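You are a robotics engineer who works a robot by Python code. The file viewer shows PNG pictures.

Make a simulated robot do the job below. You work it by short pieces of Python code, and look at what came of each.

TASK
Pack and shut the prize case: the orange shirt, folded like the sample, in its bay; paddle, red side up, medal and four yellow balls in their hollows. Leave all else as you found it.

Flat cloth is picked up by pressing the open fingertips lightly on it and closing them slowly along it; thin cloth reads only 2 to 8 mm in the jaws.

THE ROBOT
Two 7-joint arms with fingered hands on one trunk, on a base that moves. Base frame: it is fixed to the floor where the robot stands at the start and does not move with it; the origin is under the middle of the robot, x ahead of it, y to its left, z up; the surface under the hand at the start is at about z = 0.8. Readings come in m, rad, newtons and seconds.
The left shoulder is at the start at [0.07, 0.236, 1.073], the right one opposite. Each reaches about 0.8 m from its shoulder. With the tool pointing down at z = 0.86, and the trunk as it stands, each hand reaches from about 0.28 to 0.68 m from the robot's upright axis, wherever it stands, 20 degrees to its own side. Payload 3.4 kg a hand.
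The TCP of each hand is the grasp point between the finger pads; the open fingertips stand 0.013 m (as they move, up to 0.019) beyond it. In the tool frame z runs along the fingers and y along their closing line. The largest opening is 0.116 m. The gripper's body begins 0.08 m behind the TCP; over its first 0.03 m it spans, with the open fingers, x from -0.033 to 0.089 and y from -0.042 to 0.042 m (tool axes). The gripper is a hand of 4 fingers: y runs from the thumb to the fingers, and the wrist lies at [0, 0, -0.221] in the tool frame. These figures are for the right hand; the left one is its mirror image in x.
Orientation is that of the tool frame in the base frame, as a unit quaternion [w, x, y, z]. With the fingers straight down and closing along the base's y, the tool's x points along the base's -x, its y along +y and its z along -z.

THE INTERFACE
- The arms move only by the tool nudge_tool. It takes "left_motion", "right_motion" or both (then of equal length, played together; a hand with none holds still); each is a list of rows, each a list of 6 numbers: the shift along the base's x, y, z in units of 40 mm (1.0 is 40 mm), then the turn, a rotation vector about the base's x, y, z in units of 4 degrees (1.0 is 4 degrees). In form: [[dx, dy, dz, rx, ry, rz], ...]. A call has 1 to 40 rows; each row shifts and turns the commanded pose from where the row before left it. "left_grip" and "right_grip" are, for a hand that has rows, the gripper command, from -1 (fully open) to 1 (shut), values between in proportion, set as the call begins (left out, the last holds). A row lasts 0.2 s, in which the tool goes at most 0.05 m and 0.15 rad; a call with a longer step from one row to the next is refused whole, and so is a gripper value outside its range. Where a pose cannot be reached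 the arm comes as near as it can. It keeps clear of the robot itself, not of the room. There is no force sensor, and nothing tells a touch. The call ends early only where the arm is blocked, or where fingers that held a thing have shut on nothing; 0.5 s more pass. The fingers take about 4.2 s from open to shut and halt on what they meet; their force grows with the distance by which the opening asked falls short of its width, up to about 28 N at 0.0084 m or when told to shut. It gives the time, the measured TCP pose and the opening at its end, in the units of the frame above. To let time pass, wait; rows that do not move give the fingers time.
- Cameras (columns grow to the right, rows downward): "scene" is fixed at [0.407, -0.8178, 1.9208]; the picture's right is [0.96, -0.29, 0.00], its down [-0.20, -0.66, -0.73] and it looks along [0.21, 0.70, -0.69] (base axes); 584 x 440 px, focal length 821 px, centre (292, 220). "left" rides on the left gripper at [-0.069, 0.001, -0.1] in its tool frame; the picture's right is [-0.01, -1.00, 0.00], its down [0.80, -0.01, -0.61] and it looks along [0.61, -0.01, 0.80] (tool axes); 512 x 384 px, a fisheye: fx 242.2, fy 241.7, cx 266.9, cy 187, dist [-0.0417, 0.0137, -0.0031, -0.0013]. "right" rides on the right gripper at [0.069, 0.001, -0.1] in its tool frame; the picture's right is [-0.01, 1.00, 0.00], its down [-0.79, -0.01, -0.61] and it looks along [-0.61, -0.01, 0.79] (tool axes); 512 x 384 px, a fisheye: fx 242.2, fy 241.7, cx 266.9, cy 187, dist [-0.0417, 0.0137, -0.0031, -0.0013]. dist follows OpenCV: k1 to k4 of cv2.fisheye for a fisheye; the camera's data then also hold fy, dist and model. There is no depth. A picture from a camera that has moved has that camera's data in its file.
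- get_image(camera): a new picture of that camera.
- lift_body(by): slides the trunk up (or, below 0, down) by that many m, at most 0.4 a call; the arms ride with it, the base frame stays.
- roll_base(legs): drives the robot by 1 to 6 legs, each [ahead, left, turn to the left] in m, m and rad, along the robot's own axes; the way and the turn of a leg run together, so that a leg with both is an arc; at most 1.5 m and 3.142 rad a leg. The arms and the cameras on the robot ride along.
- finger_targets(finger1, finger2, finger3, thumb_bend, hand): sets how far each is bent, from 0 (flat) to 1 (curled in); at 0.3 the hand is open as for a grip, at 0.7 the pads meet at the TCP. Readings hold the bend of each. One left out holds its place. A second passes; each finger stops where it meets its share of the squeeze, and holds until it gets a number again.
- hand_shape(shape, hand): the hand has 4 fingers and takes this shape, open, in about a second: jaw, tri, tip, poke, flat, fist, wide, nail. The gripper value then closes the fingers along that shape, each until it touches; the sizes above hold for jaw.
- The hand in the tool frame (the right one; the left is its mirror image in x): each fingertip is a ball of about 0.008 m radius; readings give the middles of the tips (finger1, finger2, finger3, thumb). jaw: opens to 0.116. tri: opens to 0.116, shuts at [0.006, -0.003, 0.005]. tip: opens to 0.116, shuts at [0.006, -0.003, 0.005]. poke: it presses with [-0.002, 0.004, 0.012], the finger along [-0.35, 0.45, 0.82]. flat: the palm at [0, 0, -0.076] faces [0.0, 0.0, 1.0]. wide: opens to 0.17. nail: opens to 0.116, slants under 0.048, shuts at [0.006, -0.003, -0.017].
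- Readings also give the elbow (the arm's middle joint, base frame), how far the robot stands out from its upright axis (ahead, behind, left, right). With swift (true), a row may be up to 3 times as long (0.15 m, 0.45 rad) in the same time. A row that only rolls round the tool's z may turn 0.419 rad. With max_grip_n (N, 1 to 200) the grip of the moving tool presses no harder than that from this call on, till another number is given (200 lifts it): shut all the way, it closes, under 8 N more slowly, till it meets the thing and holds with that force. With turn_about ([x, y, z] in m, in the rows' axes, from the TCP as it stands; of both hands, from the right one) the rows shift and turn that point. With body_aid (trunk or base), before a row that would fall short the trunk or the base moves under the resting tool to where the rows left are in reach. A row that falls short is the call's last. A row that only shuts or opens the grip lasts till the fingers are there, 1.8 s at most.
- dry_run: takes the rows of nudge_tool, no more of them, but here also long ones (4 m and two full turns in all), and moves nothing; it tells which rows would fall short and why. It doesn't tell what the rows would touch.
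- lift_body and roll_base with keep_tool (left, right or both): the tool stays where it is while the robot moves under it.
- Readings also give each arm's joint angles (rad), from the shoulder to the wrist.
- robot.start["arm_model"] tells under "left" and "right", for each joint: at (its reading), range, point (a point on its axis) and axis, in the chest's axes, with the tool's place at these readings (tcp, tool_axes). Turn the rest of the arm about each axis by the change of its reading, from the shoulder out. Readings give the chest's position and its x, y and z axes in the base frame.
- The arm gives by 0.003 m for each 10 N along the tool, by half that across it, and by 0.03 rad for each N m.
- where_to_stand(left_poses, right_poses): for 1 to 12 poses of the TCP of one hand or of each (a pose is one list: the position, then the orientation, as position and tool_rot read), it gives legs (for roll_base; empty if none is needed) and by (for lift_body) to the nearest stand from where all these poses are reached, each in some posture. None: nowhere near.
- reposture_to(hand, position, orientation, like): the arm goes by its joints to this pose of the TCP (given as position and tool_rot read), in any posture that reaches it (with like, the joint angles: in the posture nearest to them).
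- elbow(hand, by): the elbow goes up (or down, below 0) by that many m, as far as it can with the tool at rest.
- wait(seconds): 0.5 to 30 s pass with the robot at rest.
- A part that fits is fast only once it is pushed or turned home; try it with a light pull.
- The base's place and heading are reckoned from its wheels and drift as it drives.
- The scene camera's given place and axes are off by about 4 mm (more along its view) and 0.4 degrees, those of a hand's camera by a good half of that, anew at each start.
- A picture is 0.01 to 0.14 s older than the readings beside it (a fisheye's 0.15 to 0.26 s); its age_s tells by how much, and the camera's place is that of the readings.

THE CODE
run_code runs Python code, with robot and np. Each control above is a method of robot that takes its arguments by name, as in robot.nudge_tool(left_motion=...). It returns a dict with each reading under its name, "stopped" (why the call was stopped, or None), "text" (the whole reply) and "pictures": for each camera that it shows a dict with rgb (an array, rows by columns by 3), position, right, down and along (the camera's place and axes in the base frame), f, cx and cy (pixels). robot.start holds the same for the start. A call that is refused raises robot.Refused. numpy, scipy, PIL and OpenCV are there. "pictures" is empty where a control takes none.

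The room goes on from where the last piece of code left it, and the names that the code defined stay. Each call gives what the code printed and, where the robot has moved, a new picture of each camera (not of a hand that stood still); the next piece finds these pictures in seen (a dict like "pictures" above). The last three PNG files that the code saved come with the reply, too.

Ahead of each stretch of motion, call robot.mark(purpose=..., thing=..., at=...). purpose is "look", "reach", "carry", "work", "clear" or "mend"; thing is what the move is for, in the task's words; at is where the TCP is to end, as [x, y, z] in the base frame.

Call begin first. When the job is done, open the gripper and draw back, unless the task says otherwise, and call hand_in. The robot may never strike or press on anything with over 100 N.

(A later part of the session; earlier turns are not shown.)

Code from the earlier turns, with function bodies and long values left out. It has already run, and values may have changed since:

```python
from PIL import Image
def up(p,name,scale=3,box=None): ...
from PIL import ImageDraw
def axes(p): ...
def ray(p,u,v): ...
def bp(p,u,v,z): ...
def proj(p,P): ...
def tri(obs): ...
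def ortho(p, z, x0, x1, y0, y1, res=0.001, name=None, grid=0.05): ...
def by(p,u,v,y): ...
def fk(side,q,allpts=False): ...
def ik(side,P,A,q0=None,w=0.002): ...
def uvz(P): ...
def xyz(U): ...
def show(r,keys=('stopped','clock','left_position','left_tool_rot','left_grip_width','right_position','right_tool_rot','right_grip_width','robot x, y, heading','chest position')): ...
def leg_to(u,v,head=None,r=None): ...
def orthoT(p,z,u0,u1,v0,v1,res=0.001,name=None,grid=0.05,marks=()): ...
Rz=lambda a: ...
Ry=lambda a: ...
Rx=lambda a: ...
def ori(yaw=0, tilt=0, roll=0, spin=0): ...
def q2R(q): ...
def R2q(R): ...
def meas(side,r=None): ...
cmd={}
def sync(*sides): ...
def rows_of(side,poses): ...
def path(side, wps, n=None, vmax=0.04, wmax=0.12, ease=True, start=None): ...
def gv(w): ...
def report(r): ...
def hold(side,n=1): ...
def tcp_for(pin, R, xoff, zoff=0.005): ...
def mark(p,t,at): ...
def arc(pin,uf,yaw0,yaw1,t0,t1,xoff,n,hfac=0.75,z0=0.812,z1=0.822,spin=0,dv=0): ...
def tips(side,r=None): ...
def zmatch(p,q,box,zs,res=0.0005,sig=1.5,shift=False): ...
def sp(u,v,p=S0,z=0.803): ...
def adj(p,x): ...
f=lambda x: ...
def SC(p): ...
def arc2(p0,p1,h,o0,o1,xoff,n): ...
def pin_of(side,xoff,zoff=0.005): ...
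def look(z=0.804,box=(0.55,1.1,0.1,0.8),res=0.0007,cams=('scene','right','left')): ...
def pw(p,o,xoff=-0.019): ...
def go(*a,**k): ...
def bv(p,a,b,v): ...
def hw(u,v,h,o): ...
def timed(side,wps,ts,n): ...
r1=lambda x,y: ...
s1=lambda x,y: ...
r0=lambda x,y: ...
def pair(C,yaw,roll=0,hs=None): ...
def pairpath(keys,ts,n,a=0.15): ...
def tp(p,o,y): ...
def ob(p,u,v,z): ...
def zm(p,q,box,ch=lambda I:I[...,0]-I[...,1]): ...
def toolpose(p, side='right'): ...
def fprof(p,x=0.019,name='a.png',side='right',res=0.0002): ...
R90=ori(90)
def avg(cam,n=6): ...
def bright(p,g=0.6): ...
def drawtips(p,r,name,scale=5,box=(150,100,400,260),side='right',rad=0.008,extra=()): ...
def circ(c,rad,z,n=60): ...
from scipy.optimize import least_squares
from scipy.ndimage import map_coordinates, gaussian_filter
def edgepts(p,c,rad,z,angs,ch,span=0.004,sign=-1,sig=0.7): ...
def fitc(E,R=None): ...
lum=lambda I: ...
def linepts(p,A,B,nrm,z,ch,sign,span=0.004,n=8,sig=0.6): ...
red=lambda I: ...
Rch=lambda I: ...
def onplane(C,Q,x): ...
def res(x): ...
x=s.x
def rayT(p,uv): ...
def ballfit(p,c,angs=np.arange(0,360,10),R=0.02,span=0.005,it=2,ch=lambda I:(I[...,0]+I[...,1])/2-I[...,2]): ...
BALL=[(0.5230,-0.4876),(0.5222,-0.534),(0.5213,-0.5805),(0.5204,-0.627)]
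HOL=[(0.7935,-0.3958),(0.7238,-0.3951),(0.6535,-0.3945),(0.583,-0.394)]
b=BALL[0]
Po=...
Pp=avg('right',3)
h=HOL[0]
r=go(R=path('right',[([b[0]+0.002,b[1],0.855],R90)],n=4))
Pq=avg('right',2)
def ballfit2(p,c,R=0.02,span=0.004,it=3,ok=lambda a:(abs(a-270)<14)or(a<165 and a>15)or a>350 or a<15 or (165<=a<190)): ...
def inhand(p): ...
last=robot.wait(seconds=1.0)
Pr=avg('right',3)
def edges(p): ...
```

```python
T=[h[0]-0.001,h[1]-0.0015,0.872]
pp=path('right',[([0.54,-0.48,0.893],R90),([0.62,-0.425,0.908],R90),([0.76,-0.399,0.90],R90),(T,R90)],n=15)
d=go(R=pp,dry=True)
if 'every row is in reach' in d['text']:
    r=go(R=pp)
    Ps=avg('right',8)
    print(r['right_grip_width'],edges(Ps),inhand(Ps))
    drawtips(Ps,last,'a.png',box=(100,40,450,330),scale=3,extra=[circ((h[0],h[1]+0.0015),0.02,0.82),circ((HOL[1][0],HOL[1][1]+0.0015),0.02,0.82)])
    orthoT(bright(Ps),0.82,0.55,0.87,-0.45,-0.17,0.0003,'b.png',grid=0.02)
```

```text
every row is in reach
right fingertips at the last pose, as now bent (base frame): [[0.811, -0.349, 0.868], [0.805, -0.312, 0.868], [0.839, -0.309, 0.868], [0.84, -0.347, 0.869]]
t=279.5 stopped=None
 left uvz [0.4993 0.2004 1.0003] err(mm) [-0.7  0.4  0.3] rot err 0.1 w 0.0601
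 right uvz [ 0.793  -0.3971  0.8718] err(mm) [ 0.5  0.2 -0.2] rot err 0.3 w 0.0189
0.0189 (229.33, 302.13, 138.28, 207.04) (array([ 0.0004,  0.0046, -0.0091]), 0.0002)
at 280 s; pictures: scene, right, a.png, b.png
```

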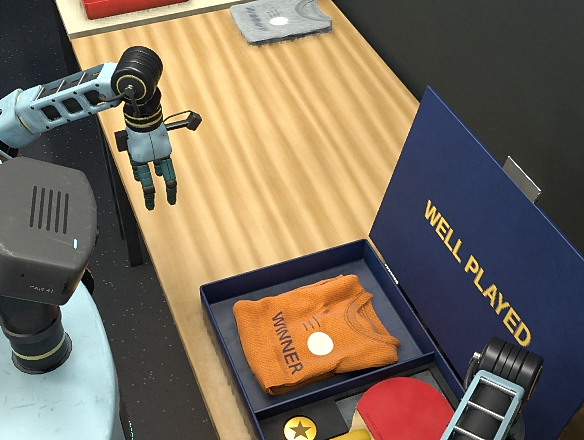

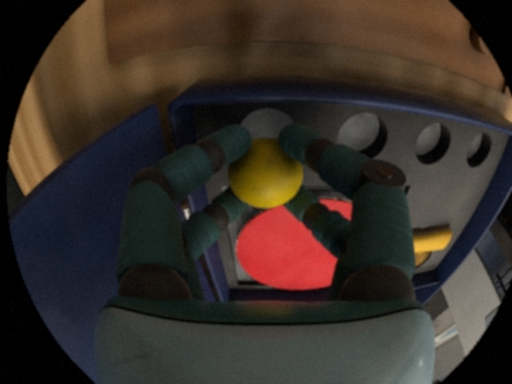

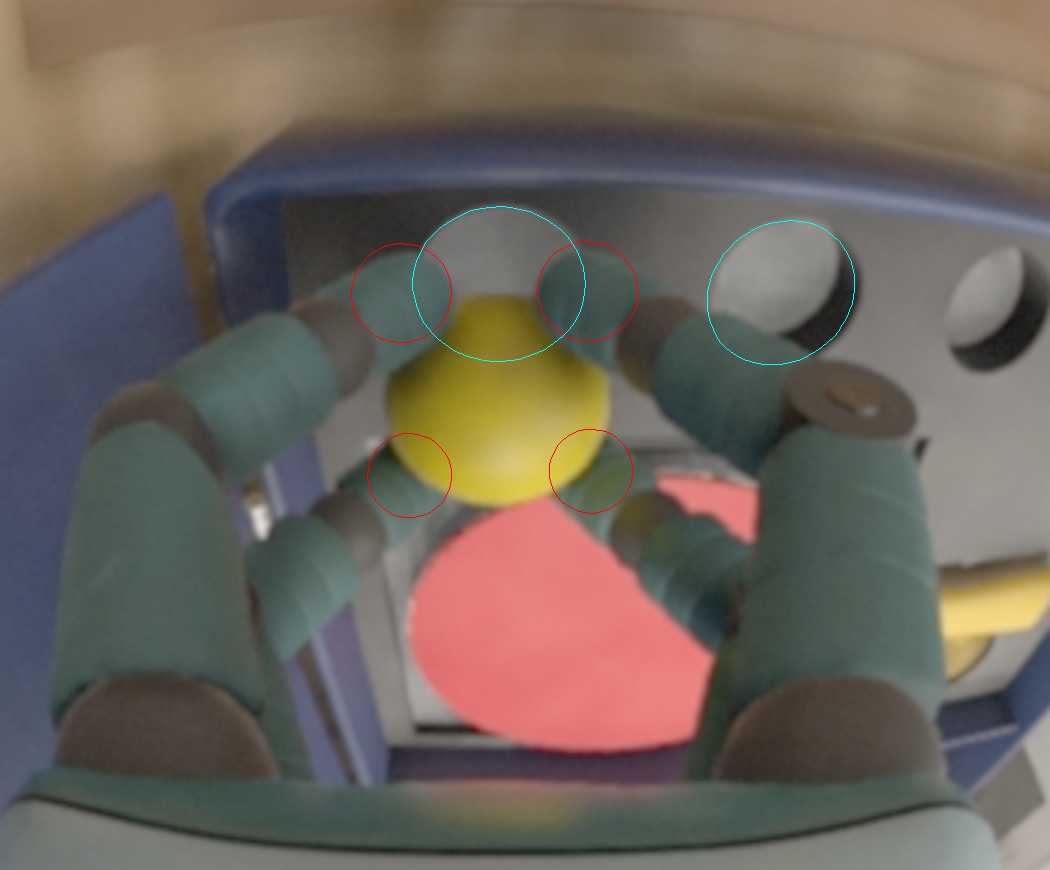

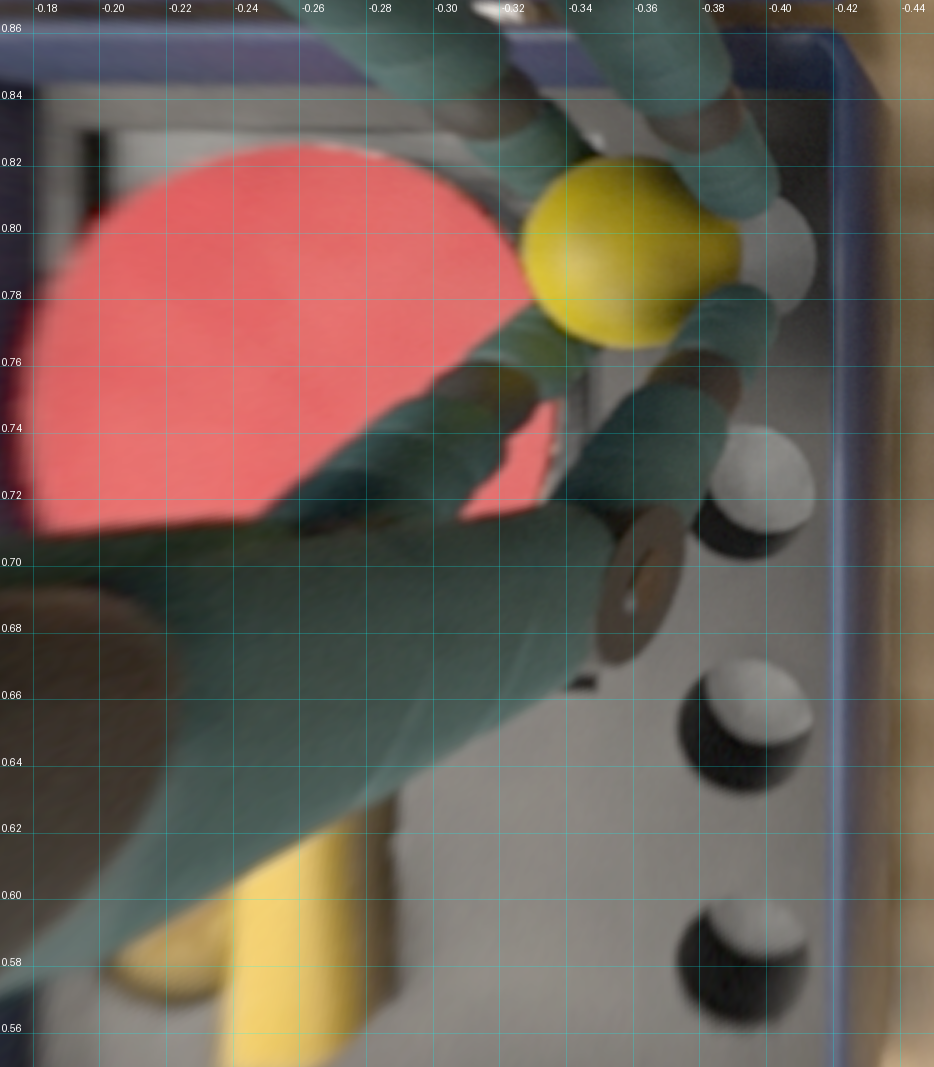

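```python
T=[0.7925,-0.3977,0.8365]
r=go(R=path('right',[(T,R90)],n=5))
print(r['right_fingertips'])
mark('clear','yellow ball',T)
r=go(R=hold('right',2),rw=0.037)
Pt_=avg('right',6)
print(ballfit2(Pt_,[0.793,-0.394,0.825]))
drawtips(Pt_,last,'a.png',box=(100,40,450,330),scale=3,extra=[circ((0.793,-0.3947),0.02,0.82)])
```

```text
t=281.2 stopped=None
 left uvz [0.4993 0.2004 1.0003] err(mm) [-0.7  0.4  0.3] rot err 0.1 w 0.0601
 right uvz [ 0.7924 -0.3975  0.8365] err(mm) [-0.1  0.2  0. ] rot err 0.3 w 0.0202
[[0.0187, 0.0141, 0.0038], [-0.0196, 0.017, 0.0051], [-0.0195, -0.0174, 0.0041], [0.0194, -0.0152, 0.0039]]
t=282.4 stopped=None
 left uvz [0.4993 0.2004 1.0003] err(mm) [-0.7  0.4  0.3] rot err 0.1 w 0.0601
 right uvz [ 0.7925 -0.3974  0.8367] err(mm) [0.  0.3 0.2] rot err 0.3 w 0.0385
(array([ 0.793 , -0.3949,  0.8236]), 1e-05)
at 282 s; pictures: scene, right, a.png
```

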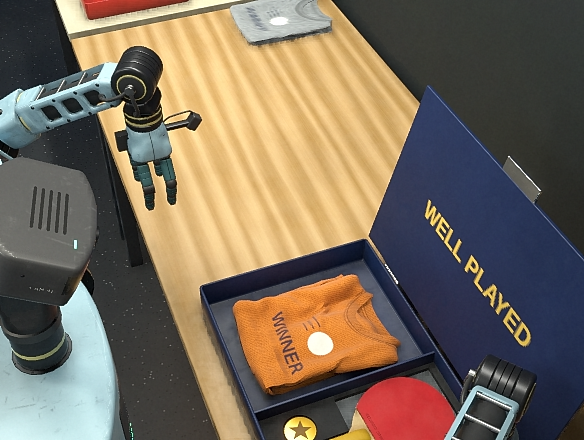

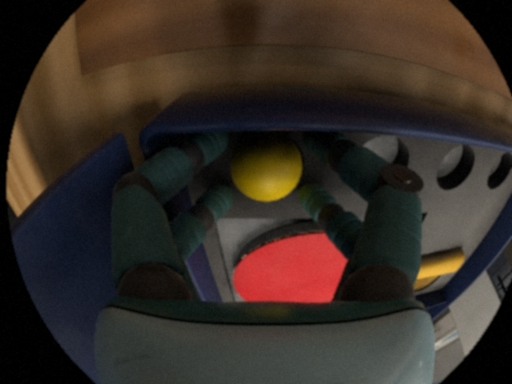

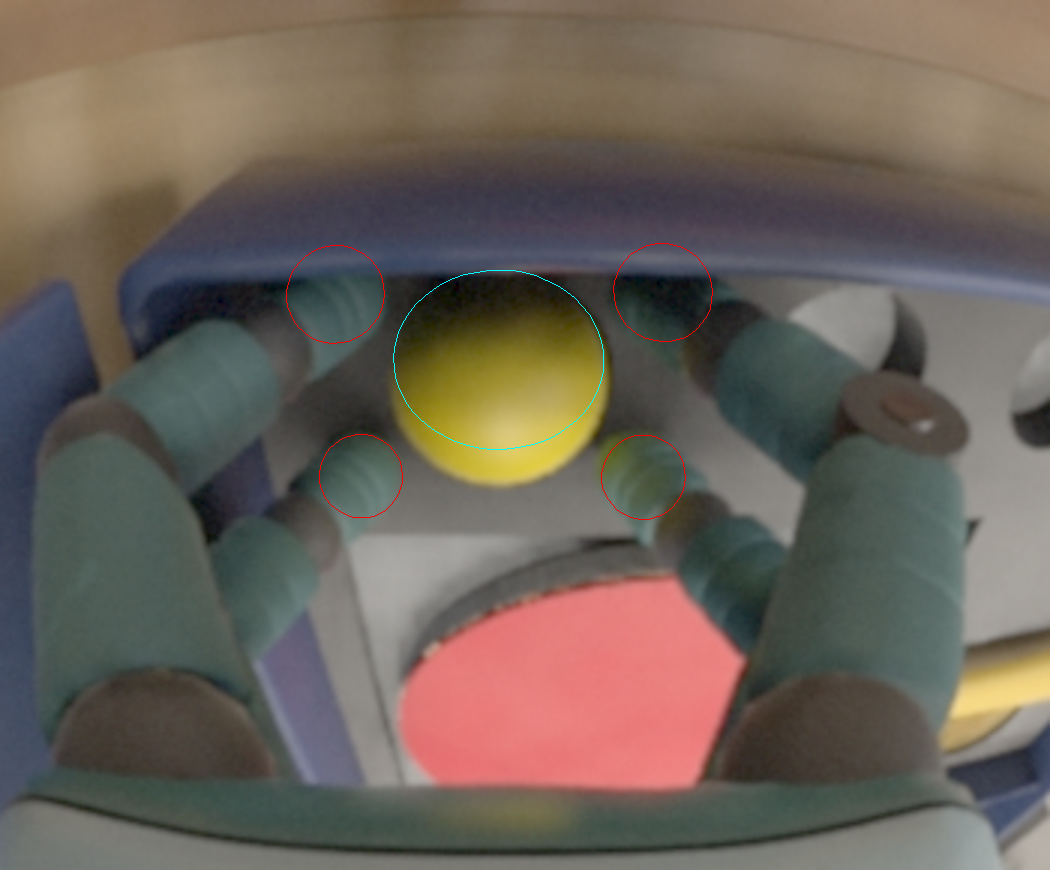

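```python
Pt_=avg('right',12)
C=uvz(Pt_['position']);print(C)
I=Image.fromarray(bright(Pt_,0.5)['rgb']).crop((215,205,345,290));sc=9;I=I.resize((I.width*sc,I.height*sc),Image.BICUBIC);Dr=ImageDraw.Draw(I)
th=np.radians(np.linspace(-130,20,80));cs,sn=np.cos(x[7]),np.sin(x[7])
a_=0.0735*np.cos(th);b_=0.0765*np.sin(th)
for z,col in ((0.830,(0,255,255)),(0.820,(255,255,0)),(0.8145,(255,0,255))):
    pts=np.c_[x[3]-0.001+a_*cs-b_*sn,x[4]+0.001+a_*sn+b_*cs,np.full_like(th,z)]
    uv=proj(Pt_,xyz(pts))
    for p_ in uv[::3]: Dr.ellipse([(p_[0]-215)*sc-2,(p_[1]-205)*sc-2,(p_[0]-215)*sc+2,(p_[1]-205)*sc+2],fill=col)
I.save('a.png')
orthoT(bright(Pt_,0.5),0.83,0.70,0.86,-0.38,-0.24,0.00015,'b.png',grid=0.01)
```

```text
[ 0.7922 -0.4665  0.9375]
at 282 s; pictures: a.png, b.png
```

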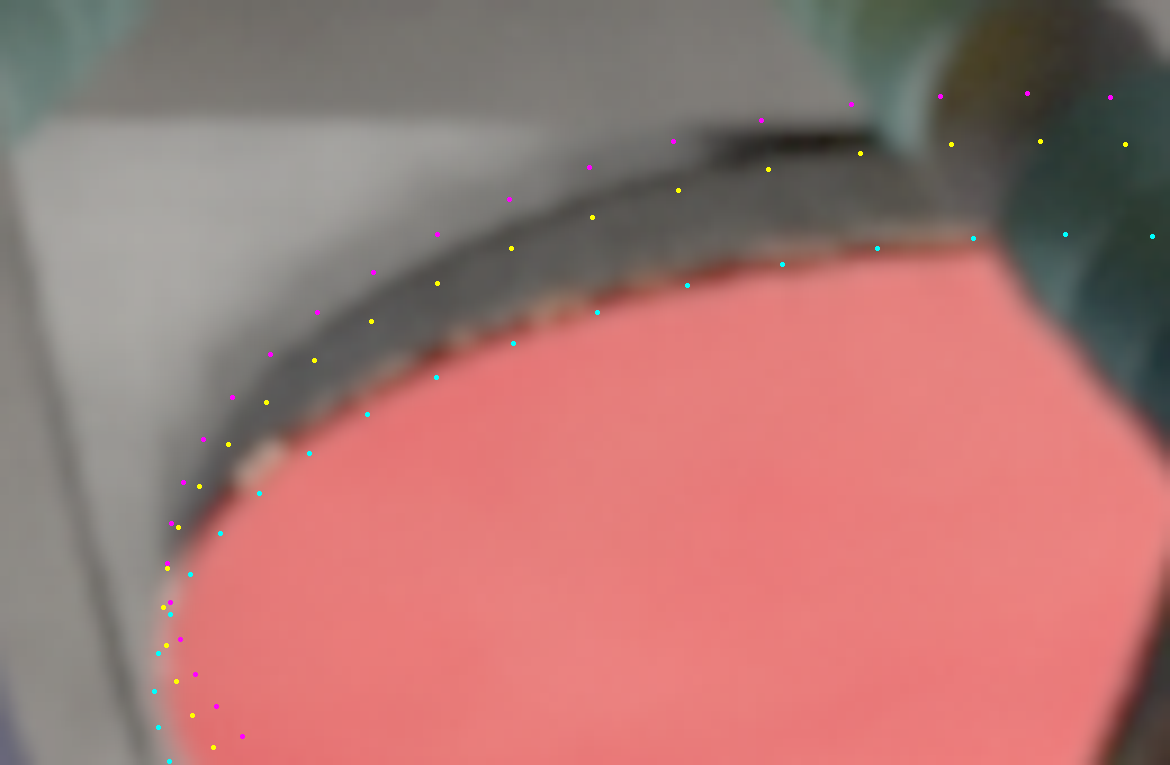

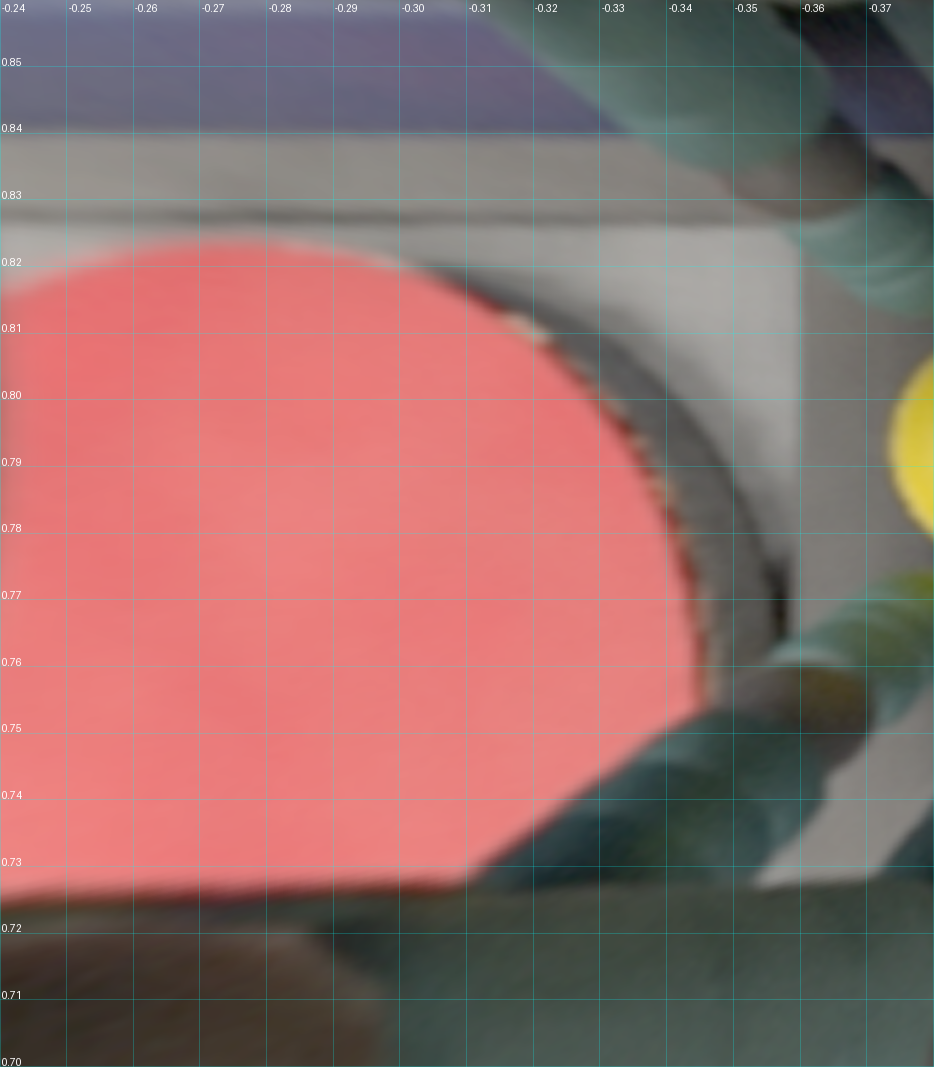

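```python
ZG=0.8312
def to_ball(i):
    b=BALL[i];P0=cmd['right'][0]
    pp=path('right',[([P0[0]-0.002,P0[1],0.872],R90),([0.75*P0[0]+0.25*b[0],0.75*P0[1]+0.25*b[1],0.897],R90),([0.2*P0[0]+0.8*b[0],0.2*P0[1]+0.8*b[1],0.895],R90),([b[0],b[1],0.866],R90),([b[0],b[1],ZG],R90)],n=20)
    d=go(R=pp,dry=True)
    assert 'every row is in reach' in d['text']
    mark('reach','yellow ball',[b[0],b[1],ZG])
    r=go(R=pp,rw=0.043)
    p=avg('right',4)
    print(inhand(p))
    drawtips(p,last,'a.png',box=(150,20,400,260),scale=4)
    return p
Pu=to_ball(1)
```

```text
every row is in reach
right fingertips at the last pose, as now bent (base frame): [[0.541, -0.509, 0.827], [0.537, -0.472, 0.827], [0.591, -0.467, 0.827], [0.593, -0.505, 0.827]]
t=286.8 stopped=None
 left uvz [0.4993 0.1997 1.0005] err(mm) [-0.7 -0.3  0.5] rot err 0.0 w 0.0601
 right uvz [ 0.5215 -0.5347  0.8313] err(mm) [-0.7 -0.7  0.1] rot err 0.3 w 0.0438
(array([ 0.0009,  0.0025, -0.0085]), 0.0001)
at 287 s; pictures: scene, right, a.png
```

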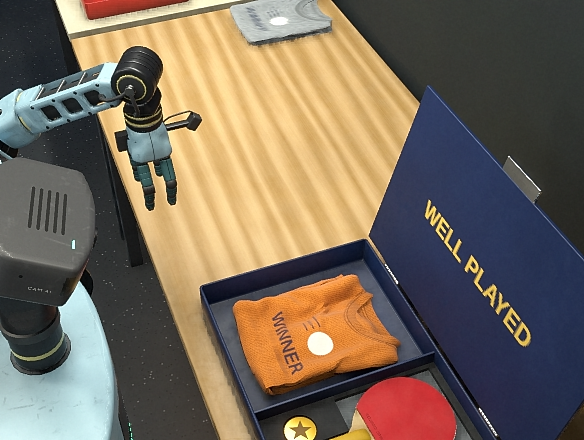

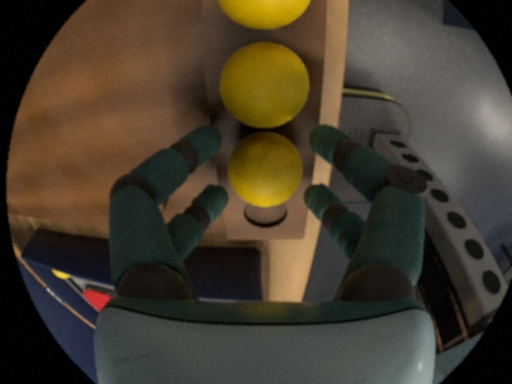

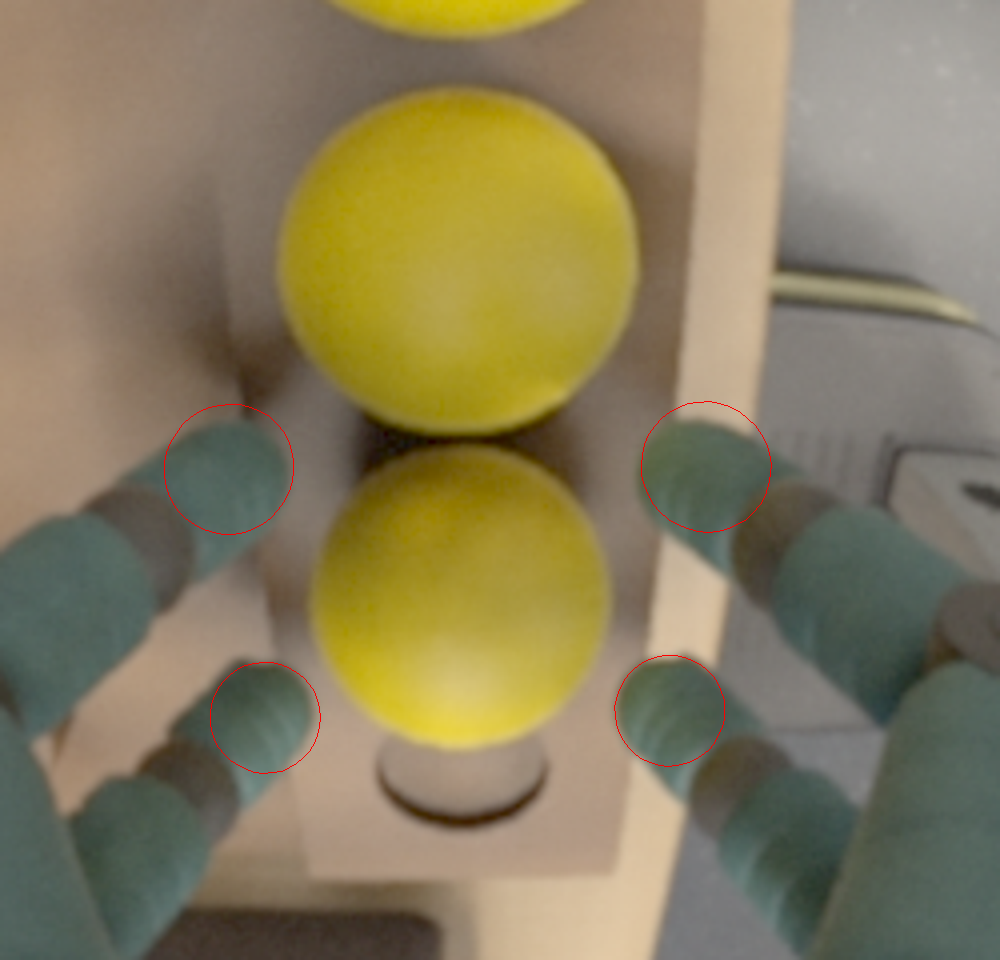

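```python
HOLT=[(0.7925,-0.3977),(0.7232,-0.3965),(0.6528,-0.3958),(0.5825,-0.3952)]
def carry_ball(i,zp=0.836):
    b=BALL[i];h=HOLT[i]
    r=go(R=path('right',[([b[0]+0.0005,b[1]+0.0005,ZG],R90)],n=4),rw=0.0,max_grip_n=8)
    print(r['right_fingertips'])
    p=avg('right',2);print(inhand(p),edges(p))
    assert 0.018<r['right_grip_width']<0.027
    P0=np.array(b);P1=np.array(h)
    pp=path('right',[([b[0]+0.001,b[1],0.858],R90),([*(0.8*P0+0.2*P1),0.897],R90),([*(0.15*P0+0.85*P1),0.90],R90),([h[0],h[1],0.872],R90),([h[0],h[1],zp],R90)],n=21)
    d=go(R=pp,dry=True)
    assert 'every row is in reach' in d['text']
    mark('carry','yellow ball',[h[0],h[1],zp])
    r=go(R=pp)
    print(r['right_fingertips'])
    p=avg('right',4);print(inhand(p),edges(p))
    drawtips(p,last,'a.png',box=(100,40,450,330),scale=3,extra=[circ((HOL[i][0],HOL[i][1]+0.001),0.02,0.82)])
    return p
Pv=carry_ball(1)
```

```text
t=289.4 stopped=None
 left uvz [0.4993 0.1997 1.0006] err(mm) [-0.7 -0.3  0.6] rot err 0.0 w 0.0601
 right uvz [ 0.5223 -0.5345  0.8309] err(mm) [-0.4 -1.  -0.3] rot err 0.3 w 0.0209
[[0.0194, 0.0155, 0.0039], [-0.0193, 0.0157, 0.003], [-0.0187, -0.0175, 0.0028], [0.0182, -0.0143, 0.0038]]
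(array([ 0.0009,  0.005 , -0.0056]), 0.0003) (226.94, 302.79, 139.3, 212.3)
every row is in reach
right fingertips at the last pose, as now bent (base frame): [[0.74, -0.354, 0.833], [0.736, -0.316, 0.833], [0.769, -0.314, 0.833], [0.769, -0.351, 0.833]]
t=294.1 stopped=None
 left uvz [0.4993 0.2003 1.0004] err(mm) [-0.7  0.3  0.4] rot err 0.1 w 0.0601
 right uvz [ 0.7223 -0.3962  0.8362] err(mm) [-0.9  0.3  0.2] rot err 0.3 w 0.0205
[[0.0182, 0.0139, 0.0032], [-0.0193, 0.0157, 0.003], [-0.0187, -0.0175, 0.0028], [0.0174, -0.0157, 0.003]]
(array([ 0.001 ,  0.001 , -0.0014]), 0.0001) (225.72, 303.3, 139.71, 212.62)
at 294 s; pictures: scene, right, a.png
```

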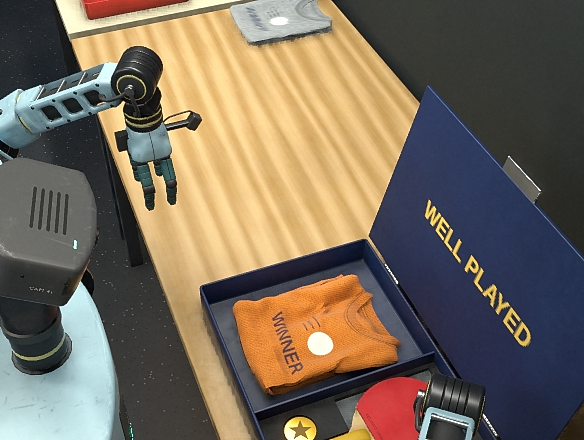

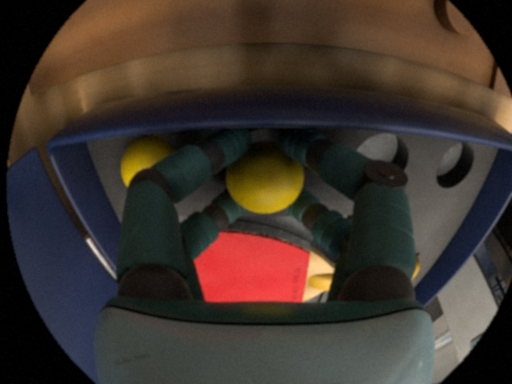

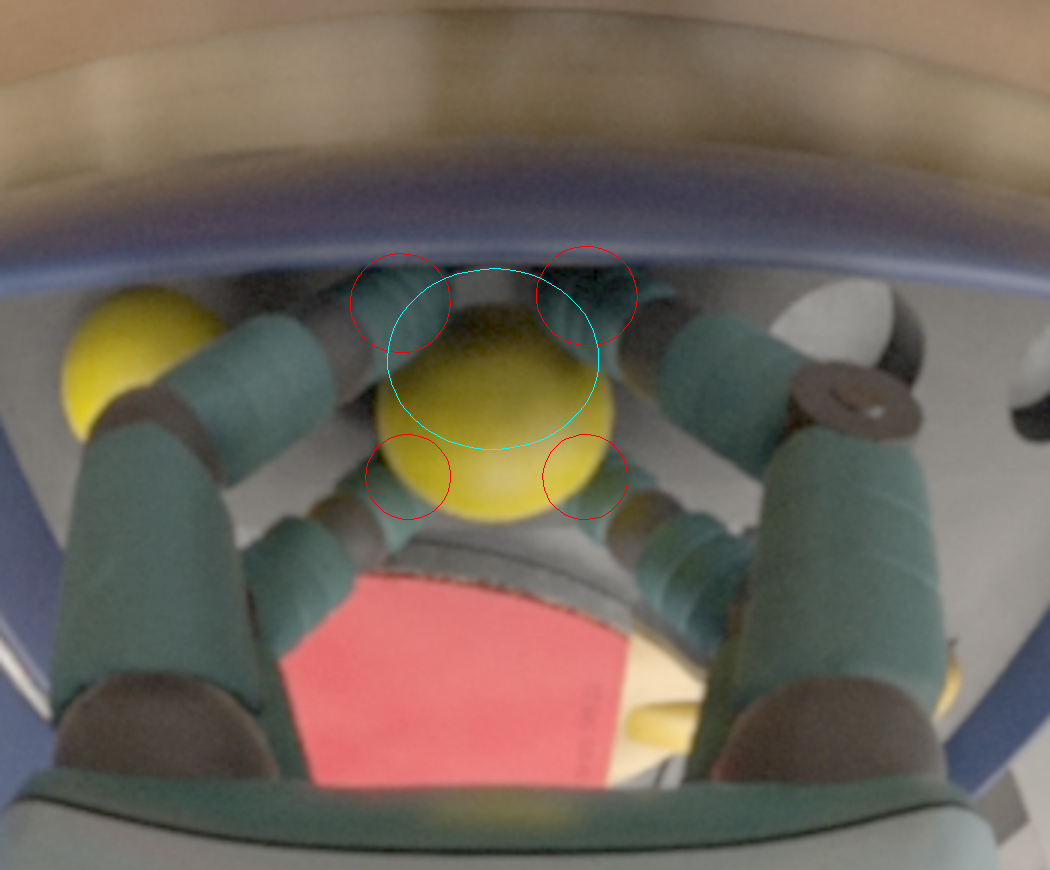

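```python
def release(i):
    h=HOLT[i]
    mark('clear','yellow ball',[h[0],h[1],0.836])
    r=go(R=hold('right',2),rw=0.037)
    p=avg('right',4)
    c,e=ballfit2(p,[HOL[i][0],HOL[i][1]+0.001,0.825],ok=lambda a:a<175 and a>5)
    print('seated',np.round(c,4),e)
    drawtips(p,last,'b.png',box=(100,40,450,330),scale=3,extra=[circ((HOL[i][0],HOL[i][1]+0.001),0.02,0.82)])
    return p,c
Pw,c=release(1)
if np.hypot(c[0]-HOL[1][0],c[1]-HOL[1][1])<0.005 and c[2]<0.831:
    ZG=0.832
    Px=to_ball(2)
```

```text
t=295.2 stopped=None
 left uvz [0.4991 0.2004 1.0003] err(mm) [-0.9  0.4  0.3] rot err 0.1 w 0.0601
 right uvz [ 0.7221 -0.3961  0.8369] err(mm) [-1.1  0.4  0.9] rot err 0.2 w 0.0372
seated [ 0.722  -0.3939  0.8237] 1e-05
every row is in reach
right fingertips at the last pose, as now bent (base frame): [[0.544, -0.555, 0.828], [0.541, -0.518, 0.827], [0.592, -0.513, 0.828], [0.597, -0.551, 0.827]]
t=300.2 stopped=None
 left uvz [0.4992 0.1996 1.0006] err(mm) [-0.8 -0.4  0.6] rot err 0.0 w 0.0601
 right uvz [ 0.5204 -0.5801  0.8324] err(mm) [-0.9  0.4  0.4] rot err 0.3 w 0.0436
(array([ 0.0019,  0.0024, -0.0094]), 0.00018)
at 300 s; pictures: scene, right, b.png, a.png
```

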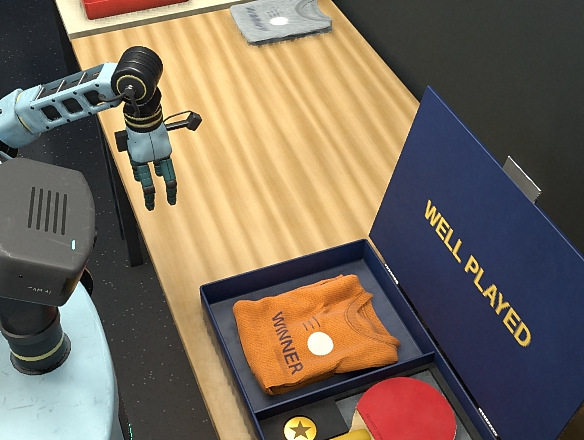

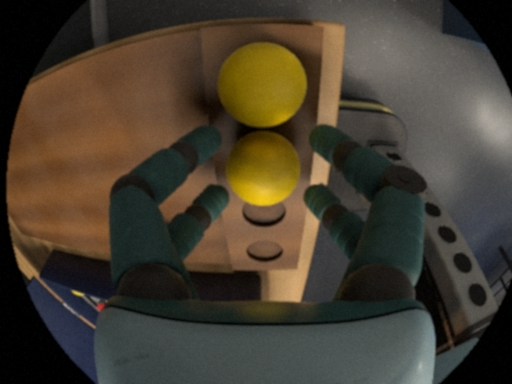

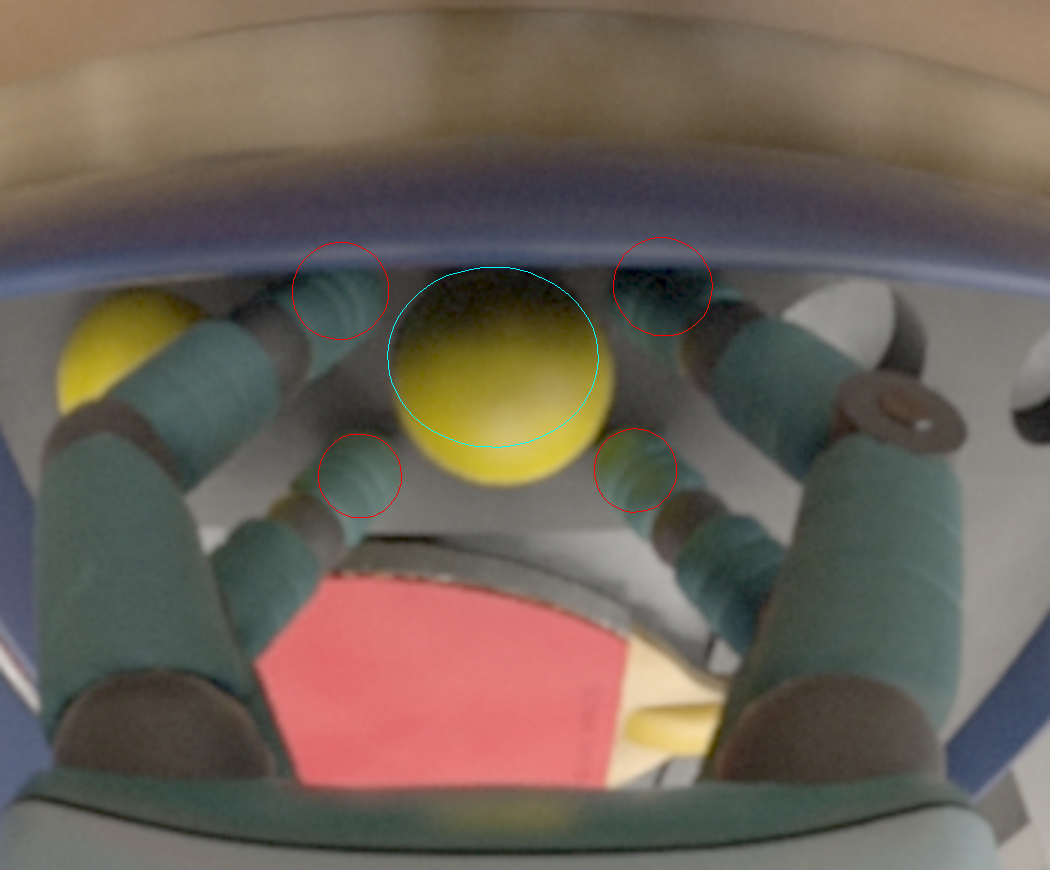

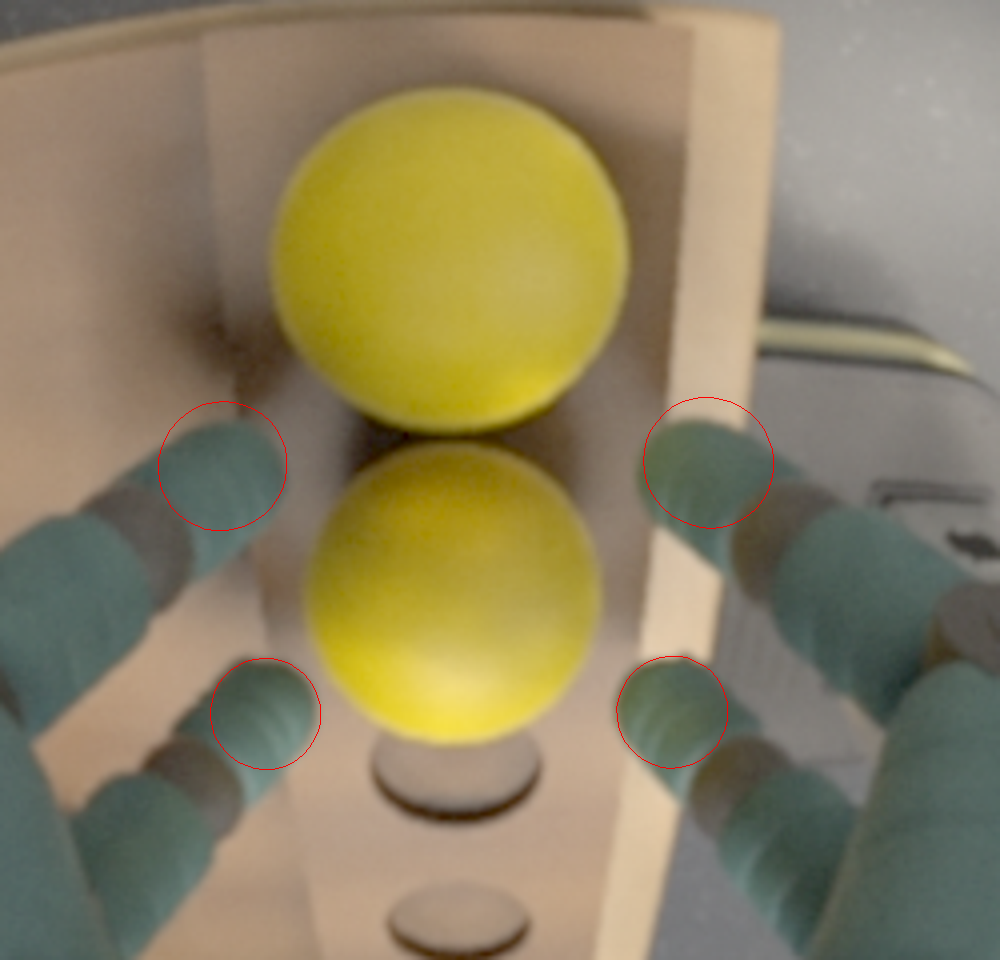

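```python
BALL[2]=(0.5224,-0.5805);BALL[3]=(0.5225,-0.6268)
HOLT[2]=(0.652,-0.396);HOLT[3]=(0.5818,-0.3955)
Py=carry_ball(2,0.8365)
off_,e_=inhand(Py)
if abs(off_[0])<0.004 and last['right_grip_width']>0.017:
    Pz,c=release(2)
```

```text
t=302.6 stopped=None
 left uvz [0.4992 0.1996 1.0006] err(mm) [-0.8 -0.4  0.6] rot err 0.0 w 0.0601
 right uvz [ 0.5223 -0.5803  0.8323] err(mm) [-0.6 -0.3  0.3] rot err 0.3 w 0.0183
[[0.0196, 0.0143, 0.003], [-0.0195, 0.018, 0.0037], [-0.0189, -0.0183, 0.0043], [0.0183, -0.0135, 0.0045]]
(array([ 0.0005,  0.0062, -0.0073]), 0.00027) (228.17, 302.62, 139.59, 211.9)
every row is in reach
right fingertips at the last pose, as now bent (base frame): [[0.67, -0.359, 0.834], [0.663, -0.322, 0.833], [0.699, -0.319, 0.833], [0.697, -0.356, 0.833]]
t=307.2 stopped=None
 left uvz [0.4993 0.2002 1.0005] err(mm) [-0.7  0.2  0.5] rot err 0.1 w 0.0601
 right uvz [ 0.6513 -0.3955  0.837 ] err(mm) [-0.7  0.5  0.5] rot err 0.3 w 0.0187
[[0.0196, 0.0143, 0.003], [-0.0195, 0.018, 0.0037], [-0.0189, -0.0175, 0.0032], [0.0194, -0.0136, 0.0029]]
(array([ 0.0001,  0.0026, -0.0037]), 0.00019) (227.63, 304.18, 140.05, 211.95)
t=308.4 stopped=None
 left uvz [0.4993 0.2002 1.0004] err(mm) [-0.7  0.2  0.4] rot err 0.1 w 0.0601
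 right uvz [ 0.6514 -0.3954  0.8372] err(mm) [-0.6  0.6  0.7] rot err 0.3 w 0.0367
seated [ 0.6515 -0.3939  0.8241] 5e-05
at 309 s; pictures: scene, right, a.png, b.png
```

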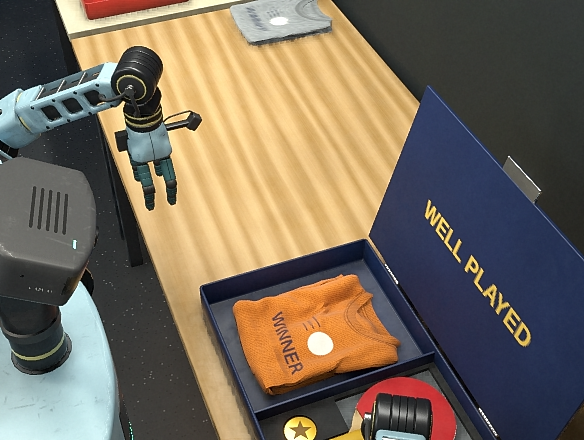

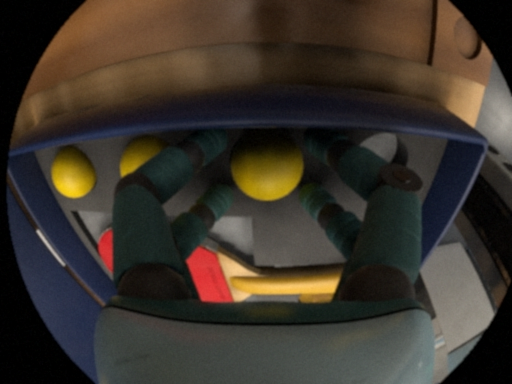

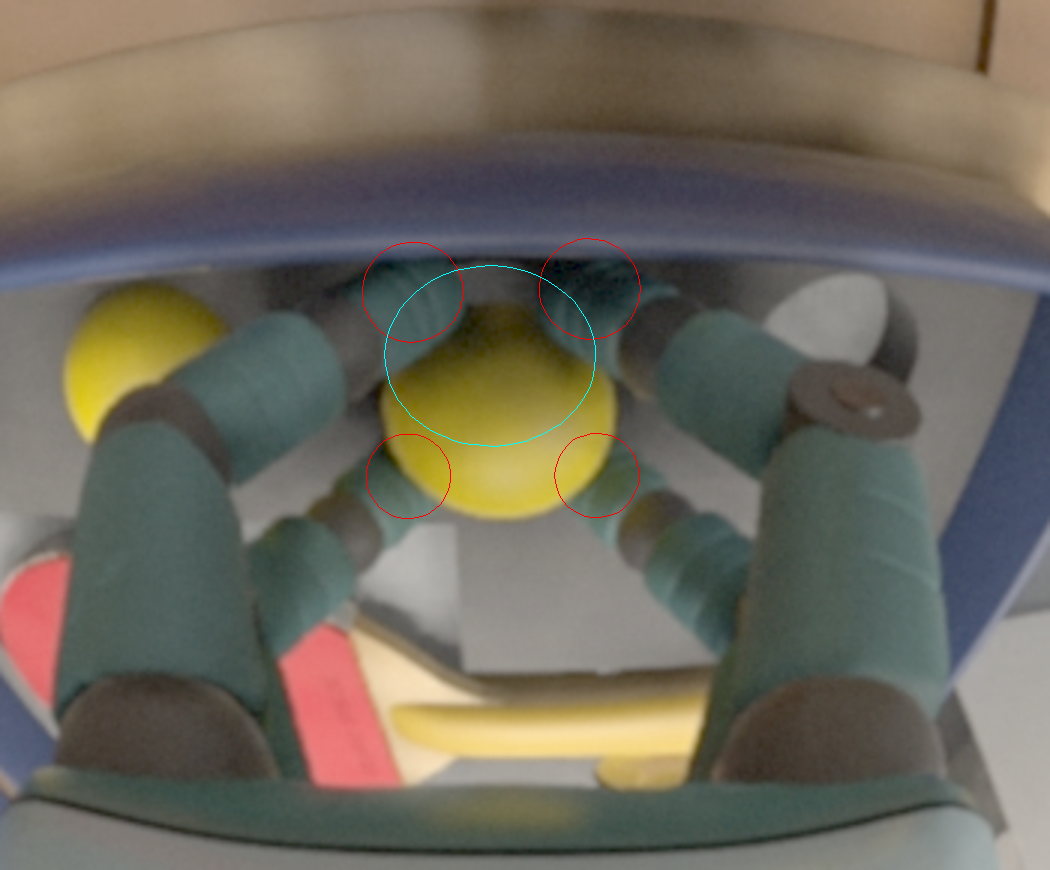

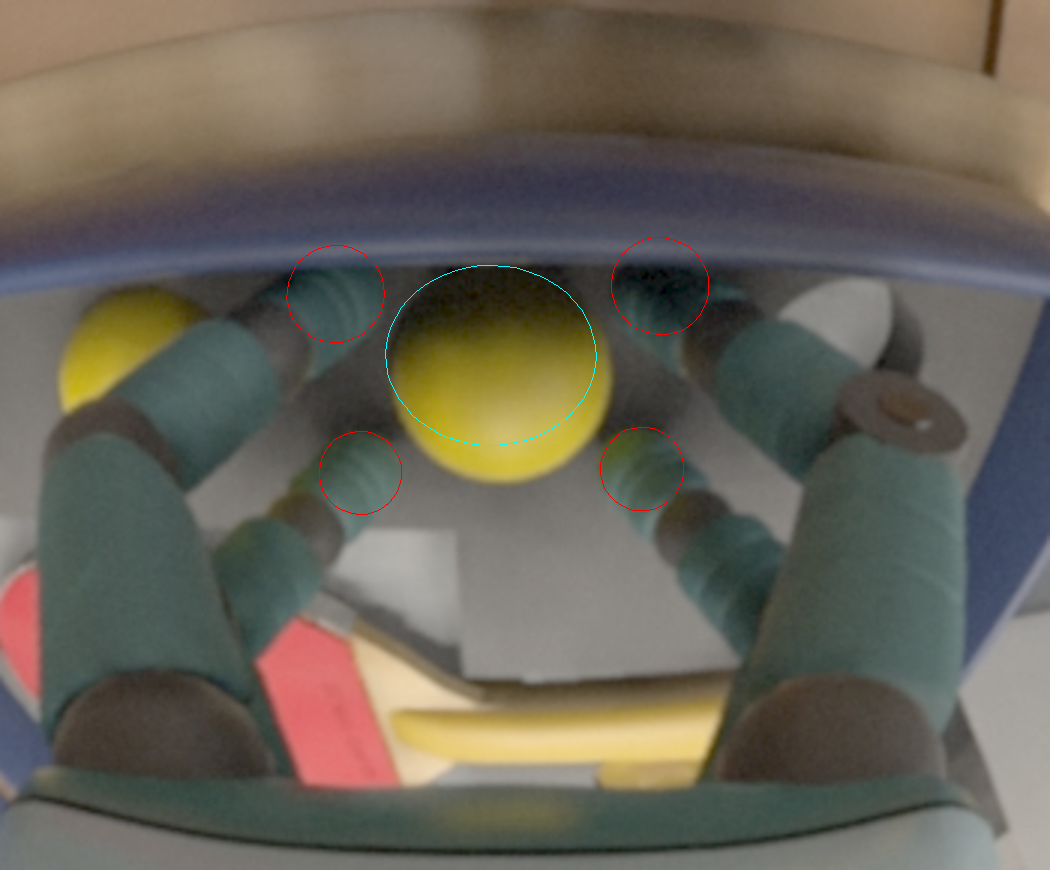

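```python
BALL[3]=(0.5225,-0.626)
Pa2=to_ball(3)
```

```text
every row is in reach
right fingertips at the last pose, as now bent (base frame): [[0.549, -0.601, 0.828], [0.544, -0.563, 0.828], [0.598, -0.558, 0.828], [0.601, -0.596, 0.828]]
t=313.3 stopped=None
 left uvz [0.4991 0.1996 1.0006] err(mm) [-0.9 -0.4  0.6] rot err 0.0 w 0.0601
 right uvz [ 0.5214 -0.6259  0.8333] err(mm) [-1.1  0.1  1.3] rot err 0.3 w 0.0422
(array([ 0.0006,  0.0023, -0.009 ]), 0.0001)
at 313 s; pictures: scene, right, a.png
```

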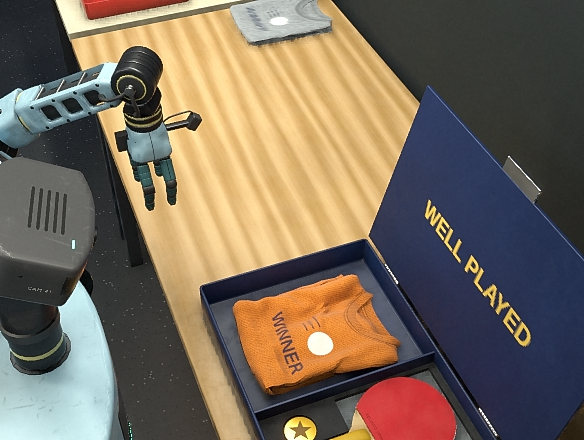

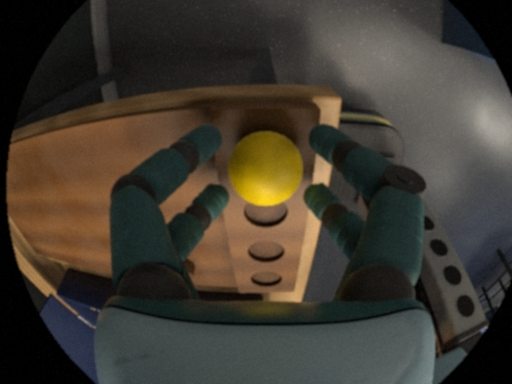

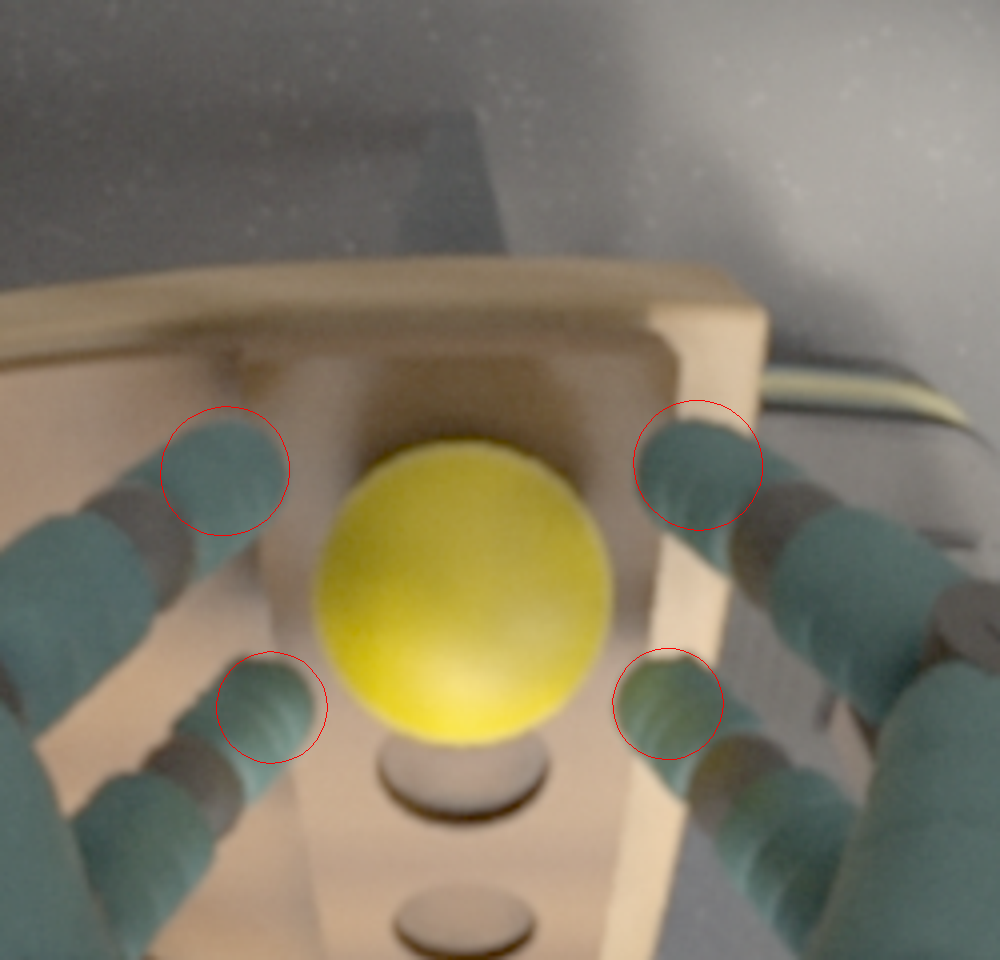

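```python
ZG=0.8315
HOLT[3]=(0.5822,-0.3953)
Pb2=carry_ball(3,0.8365)
off_,e_=inhand(Pb2)
if abs(off_[0])<0.004 and last['right_grip_width']>0.017:
    h=HOLT[3]
    mark('clear','yellow ball',[h[0],h[1],0.8365])
    r=go(R=hold('right',2),rw=0.033)
    Pc2=avg('right',4)
    print(ballfit2(Pc2,[0.581,-0.393,0.825],ok=lambda a:a<175 and a>5))
    drawtips(Pc2,last,'b.png',box=(0,40,450,330),scale=2)
```

```text
t=315.5 stopped=None
 left uvz [0.4991 0.1995 1.0006] err(mm) [-0.9 -0.5  0.6] rot err 0.0 w 0.0601
 right uvz [ 0.522  -0.6258  0.8326] err(mm) [-1.  -0.3  1.1] rot err 0.2 w 0.0180
[[0.0189, 0.0124, 0.003], [-0.0189, 0.0147, 0.0031], [-0.0195, -0.015, 0.0045], [0.019, -0.0129, 0.0029]]
(array([ 0.0006,  0.0045, -0.0086]), 0.00031) (228.3, 302.08, 137.27, 207.85)
Traceback (most recent call last):
  File "code99", line 3, in <module>
    Pb2=carry_ball(3,0.8365)
  File "code95", line 7, in carry_ball
    assert 0.018<r['right_grip_width']<0.027
           ^^^^^^^^^^^^^^^^^^^^^^^^^^^^^^^^^
AssertionError
at 316 s; pictures: scene, right
```

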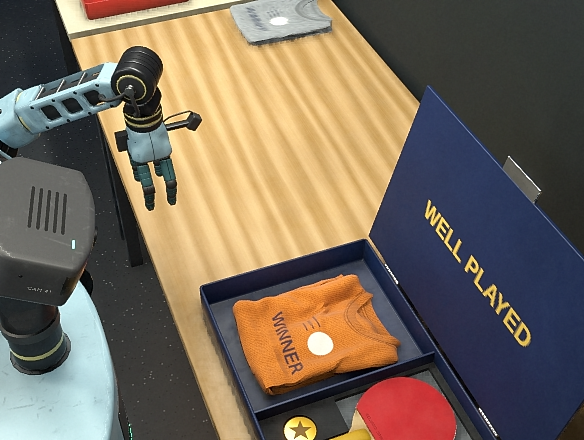

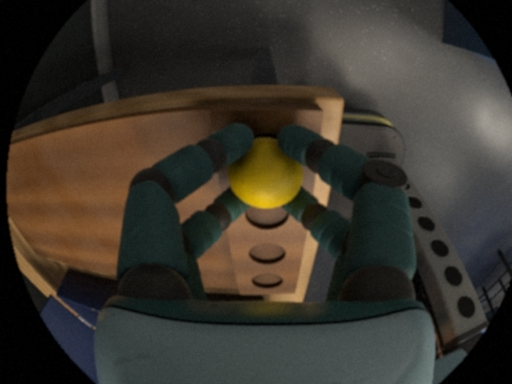

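```python
Pd2=avg('right',6)
ims=[Image.fromarray(bright(q,0.6)['rgb']).crop((190,100,340,240)).resize((600,560),Image.BICUBIC) for q in (Pp,Pd2,Py,Pv)]
W=Image.new('RGB',(1200,1120))
for i,im in enumerate(ims): W.paste(im,((i%2)*600,(i//2)*560))
W.save('a.png')
print(last['right_bend'],last['right_joint angles'],last['right_elbow'])
```

```text
[0.67, 0.66, 0.65, 0.65] [2.032, 1.96, -2.012, 2.264, -1.705, 1.67, 0.335] [0.285, -0.677, 1.028]
at 316 s; pictures: a.png
```

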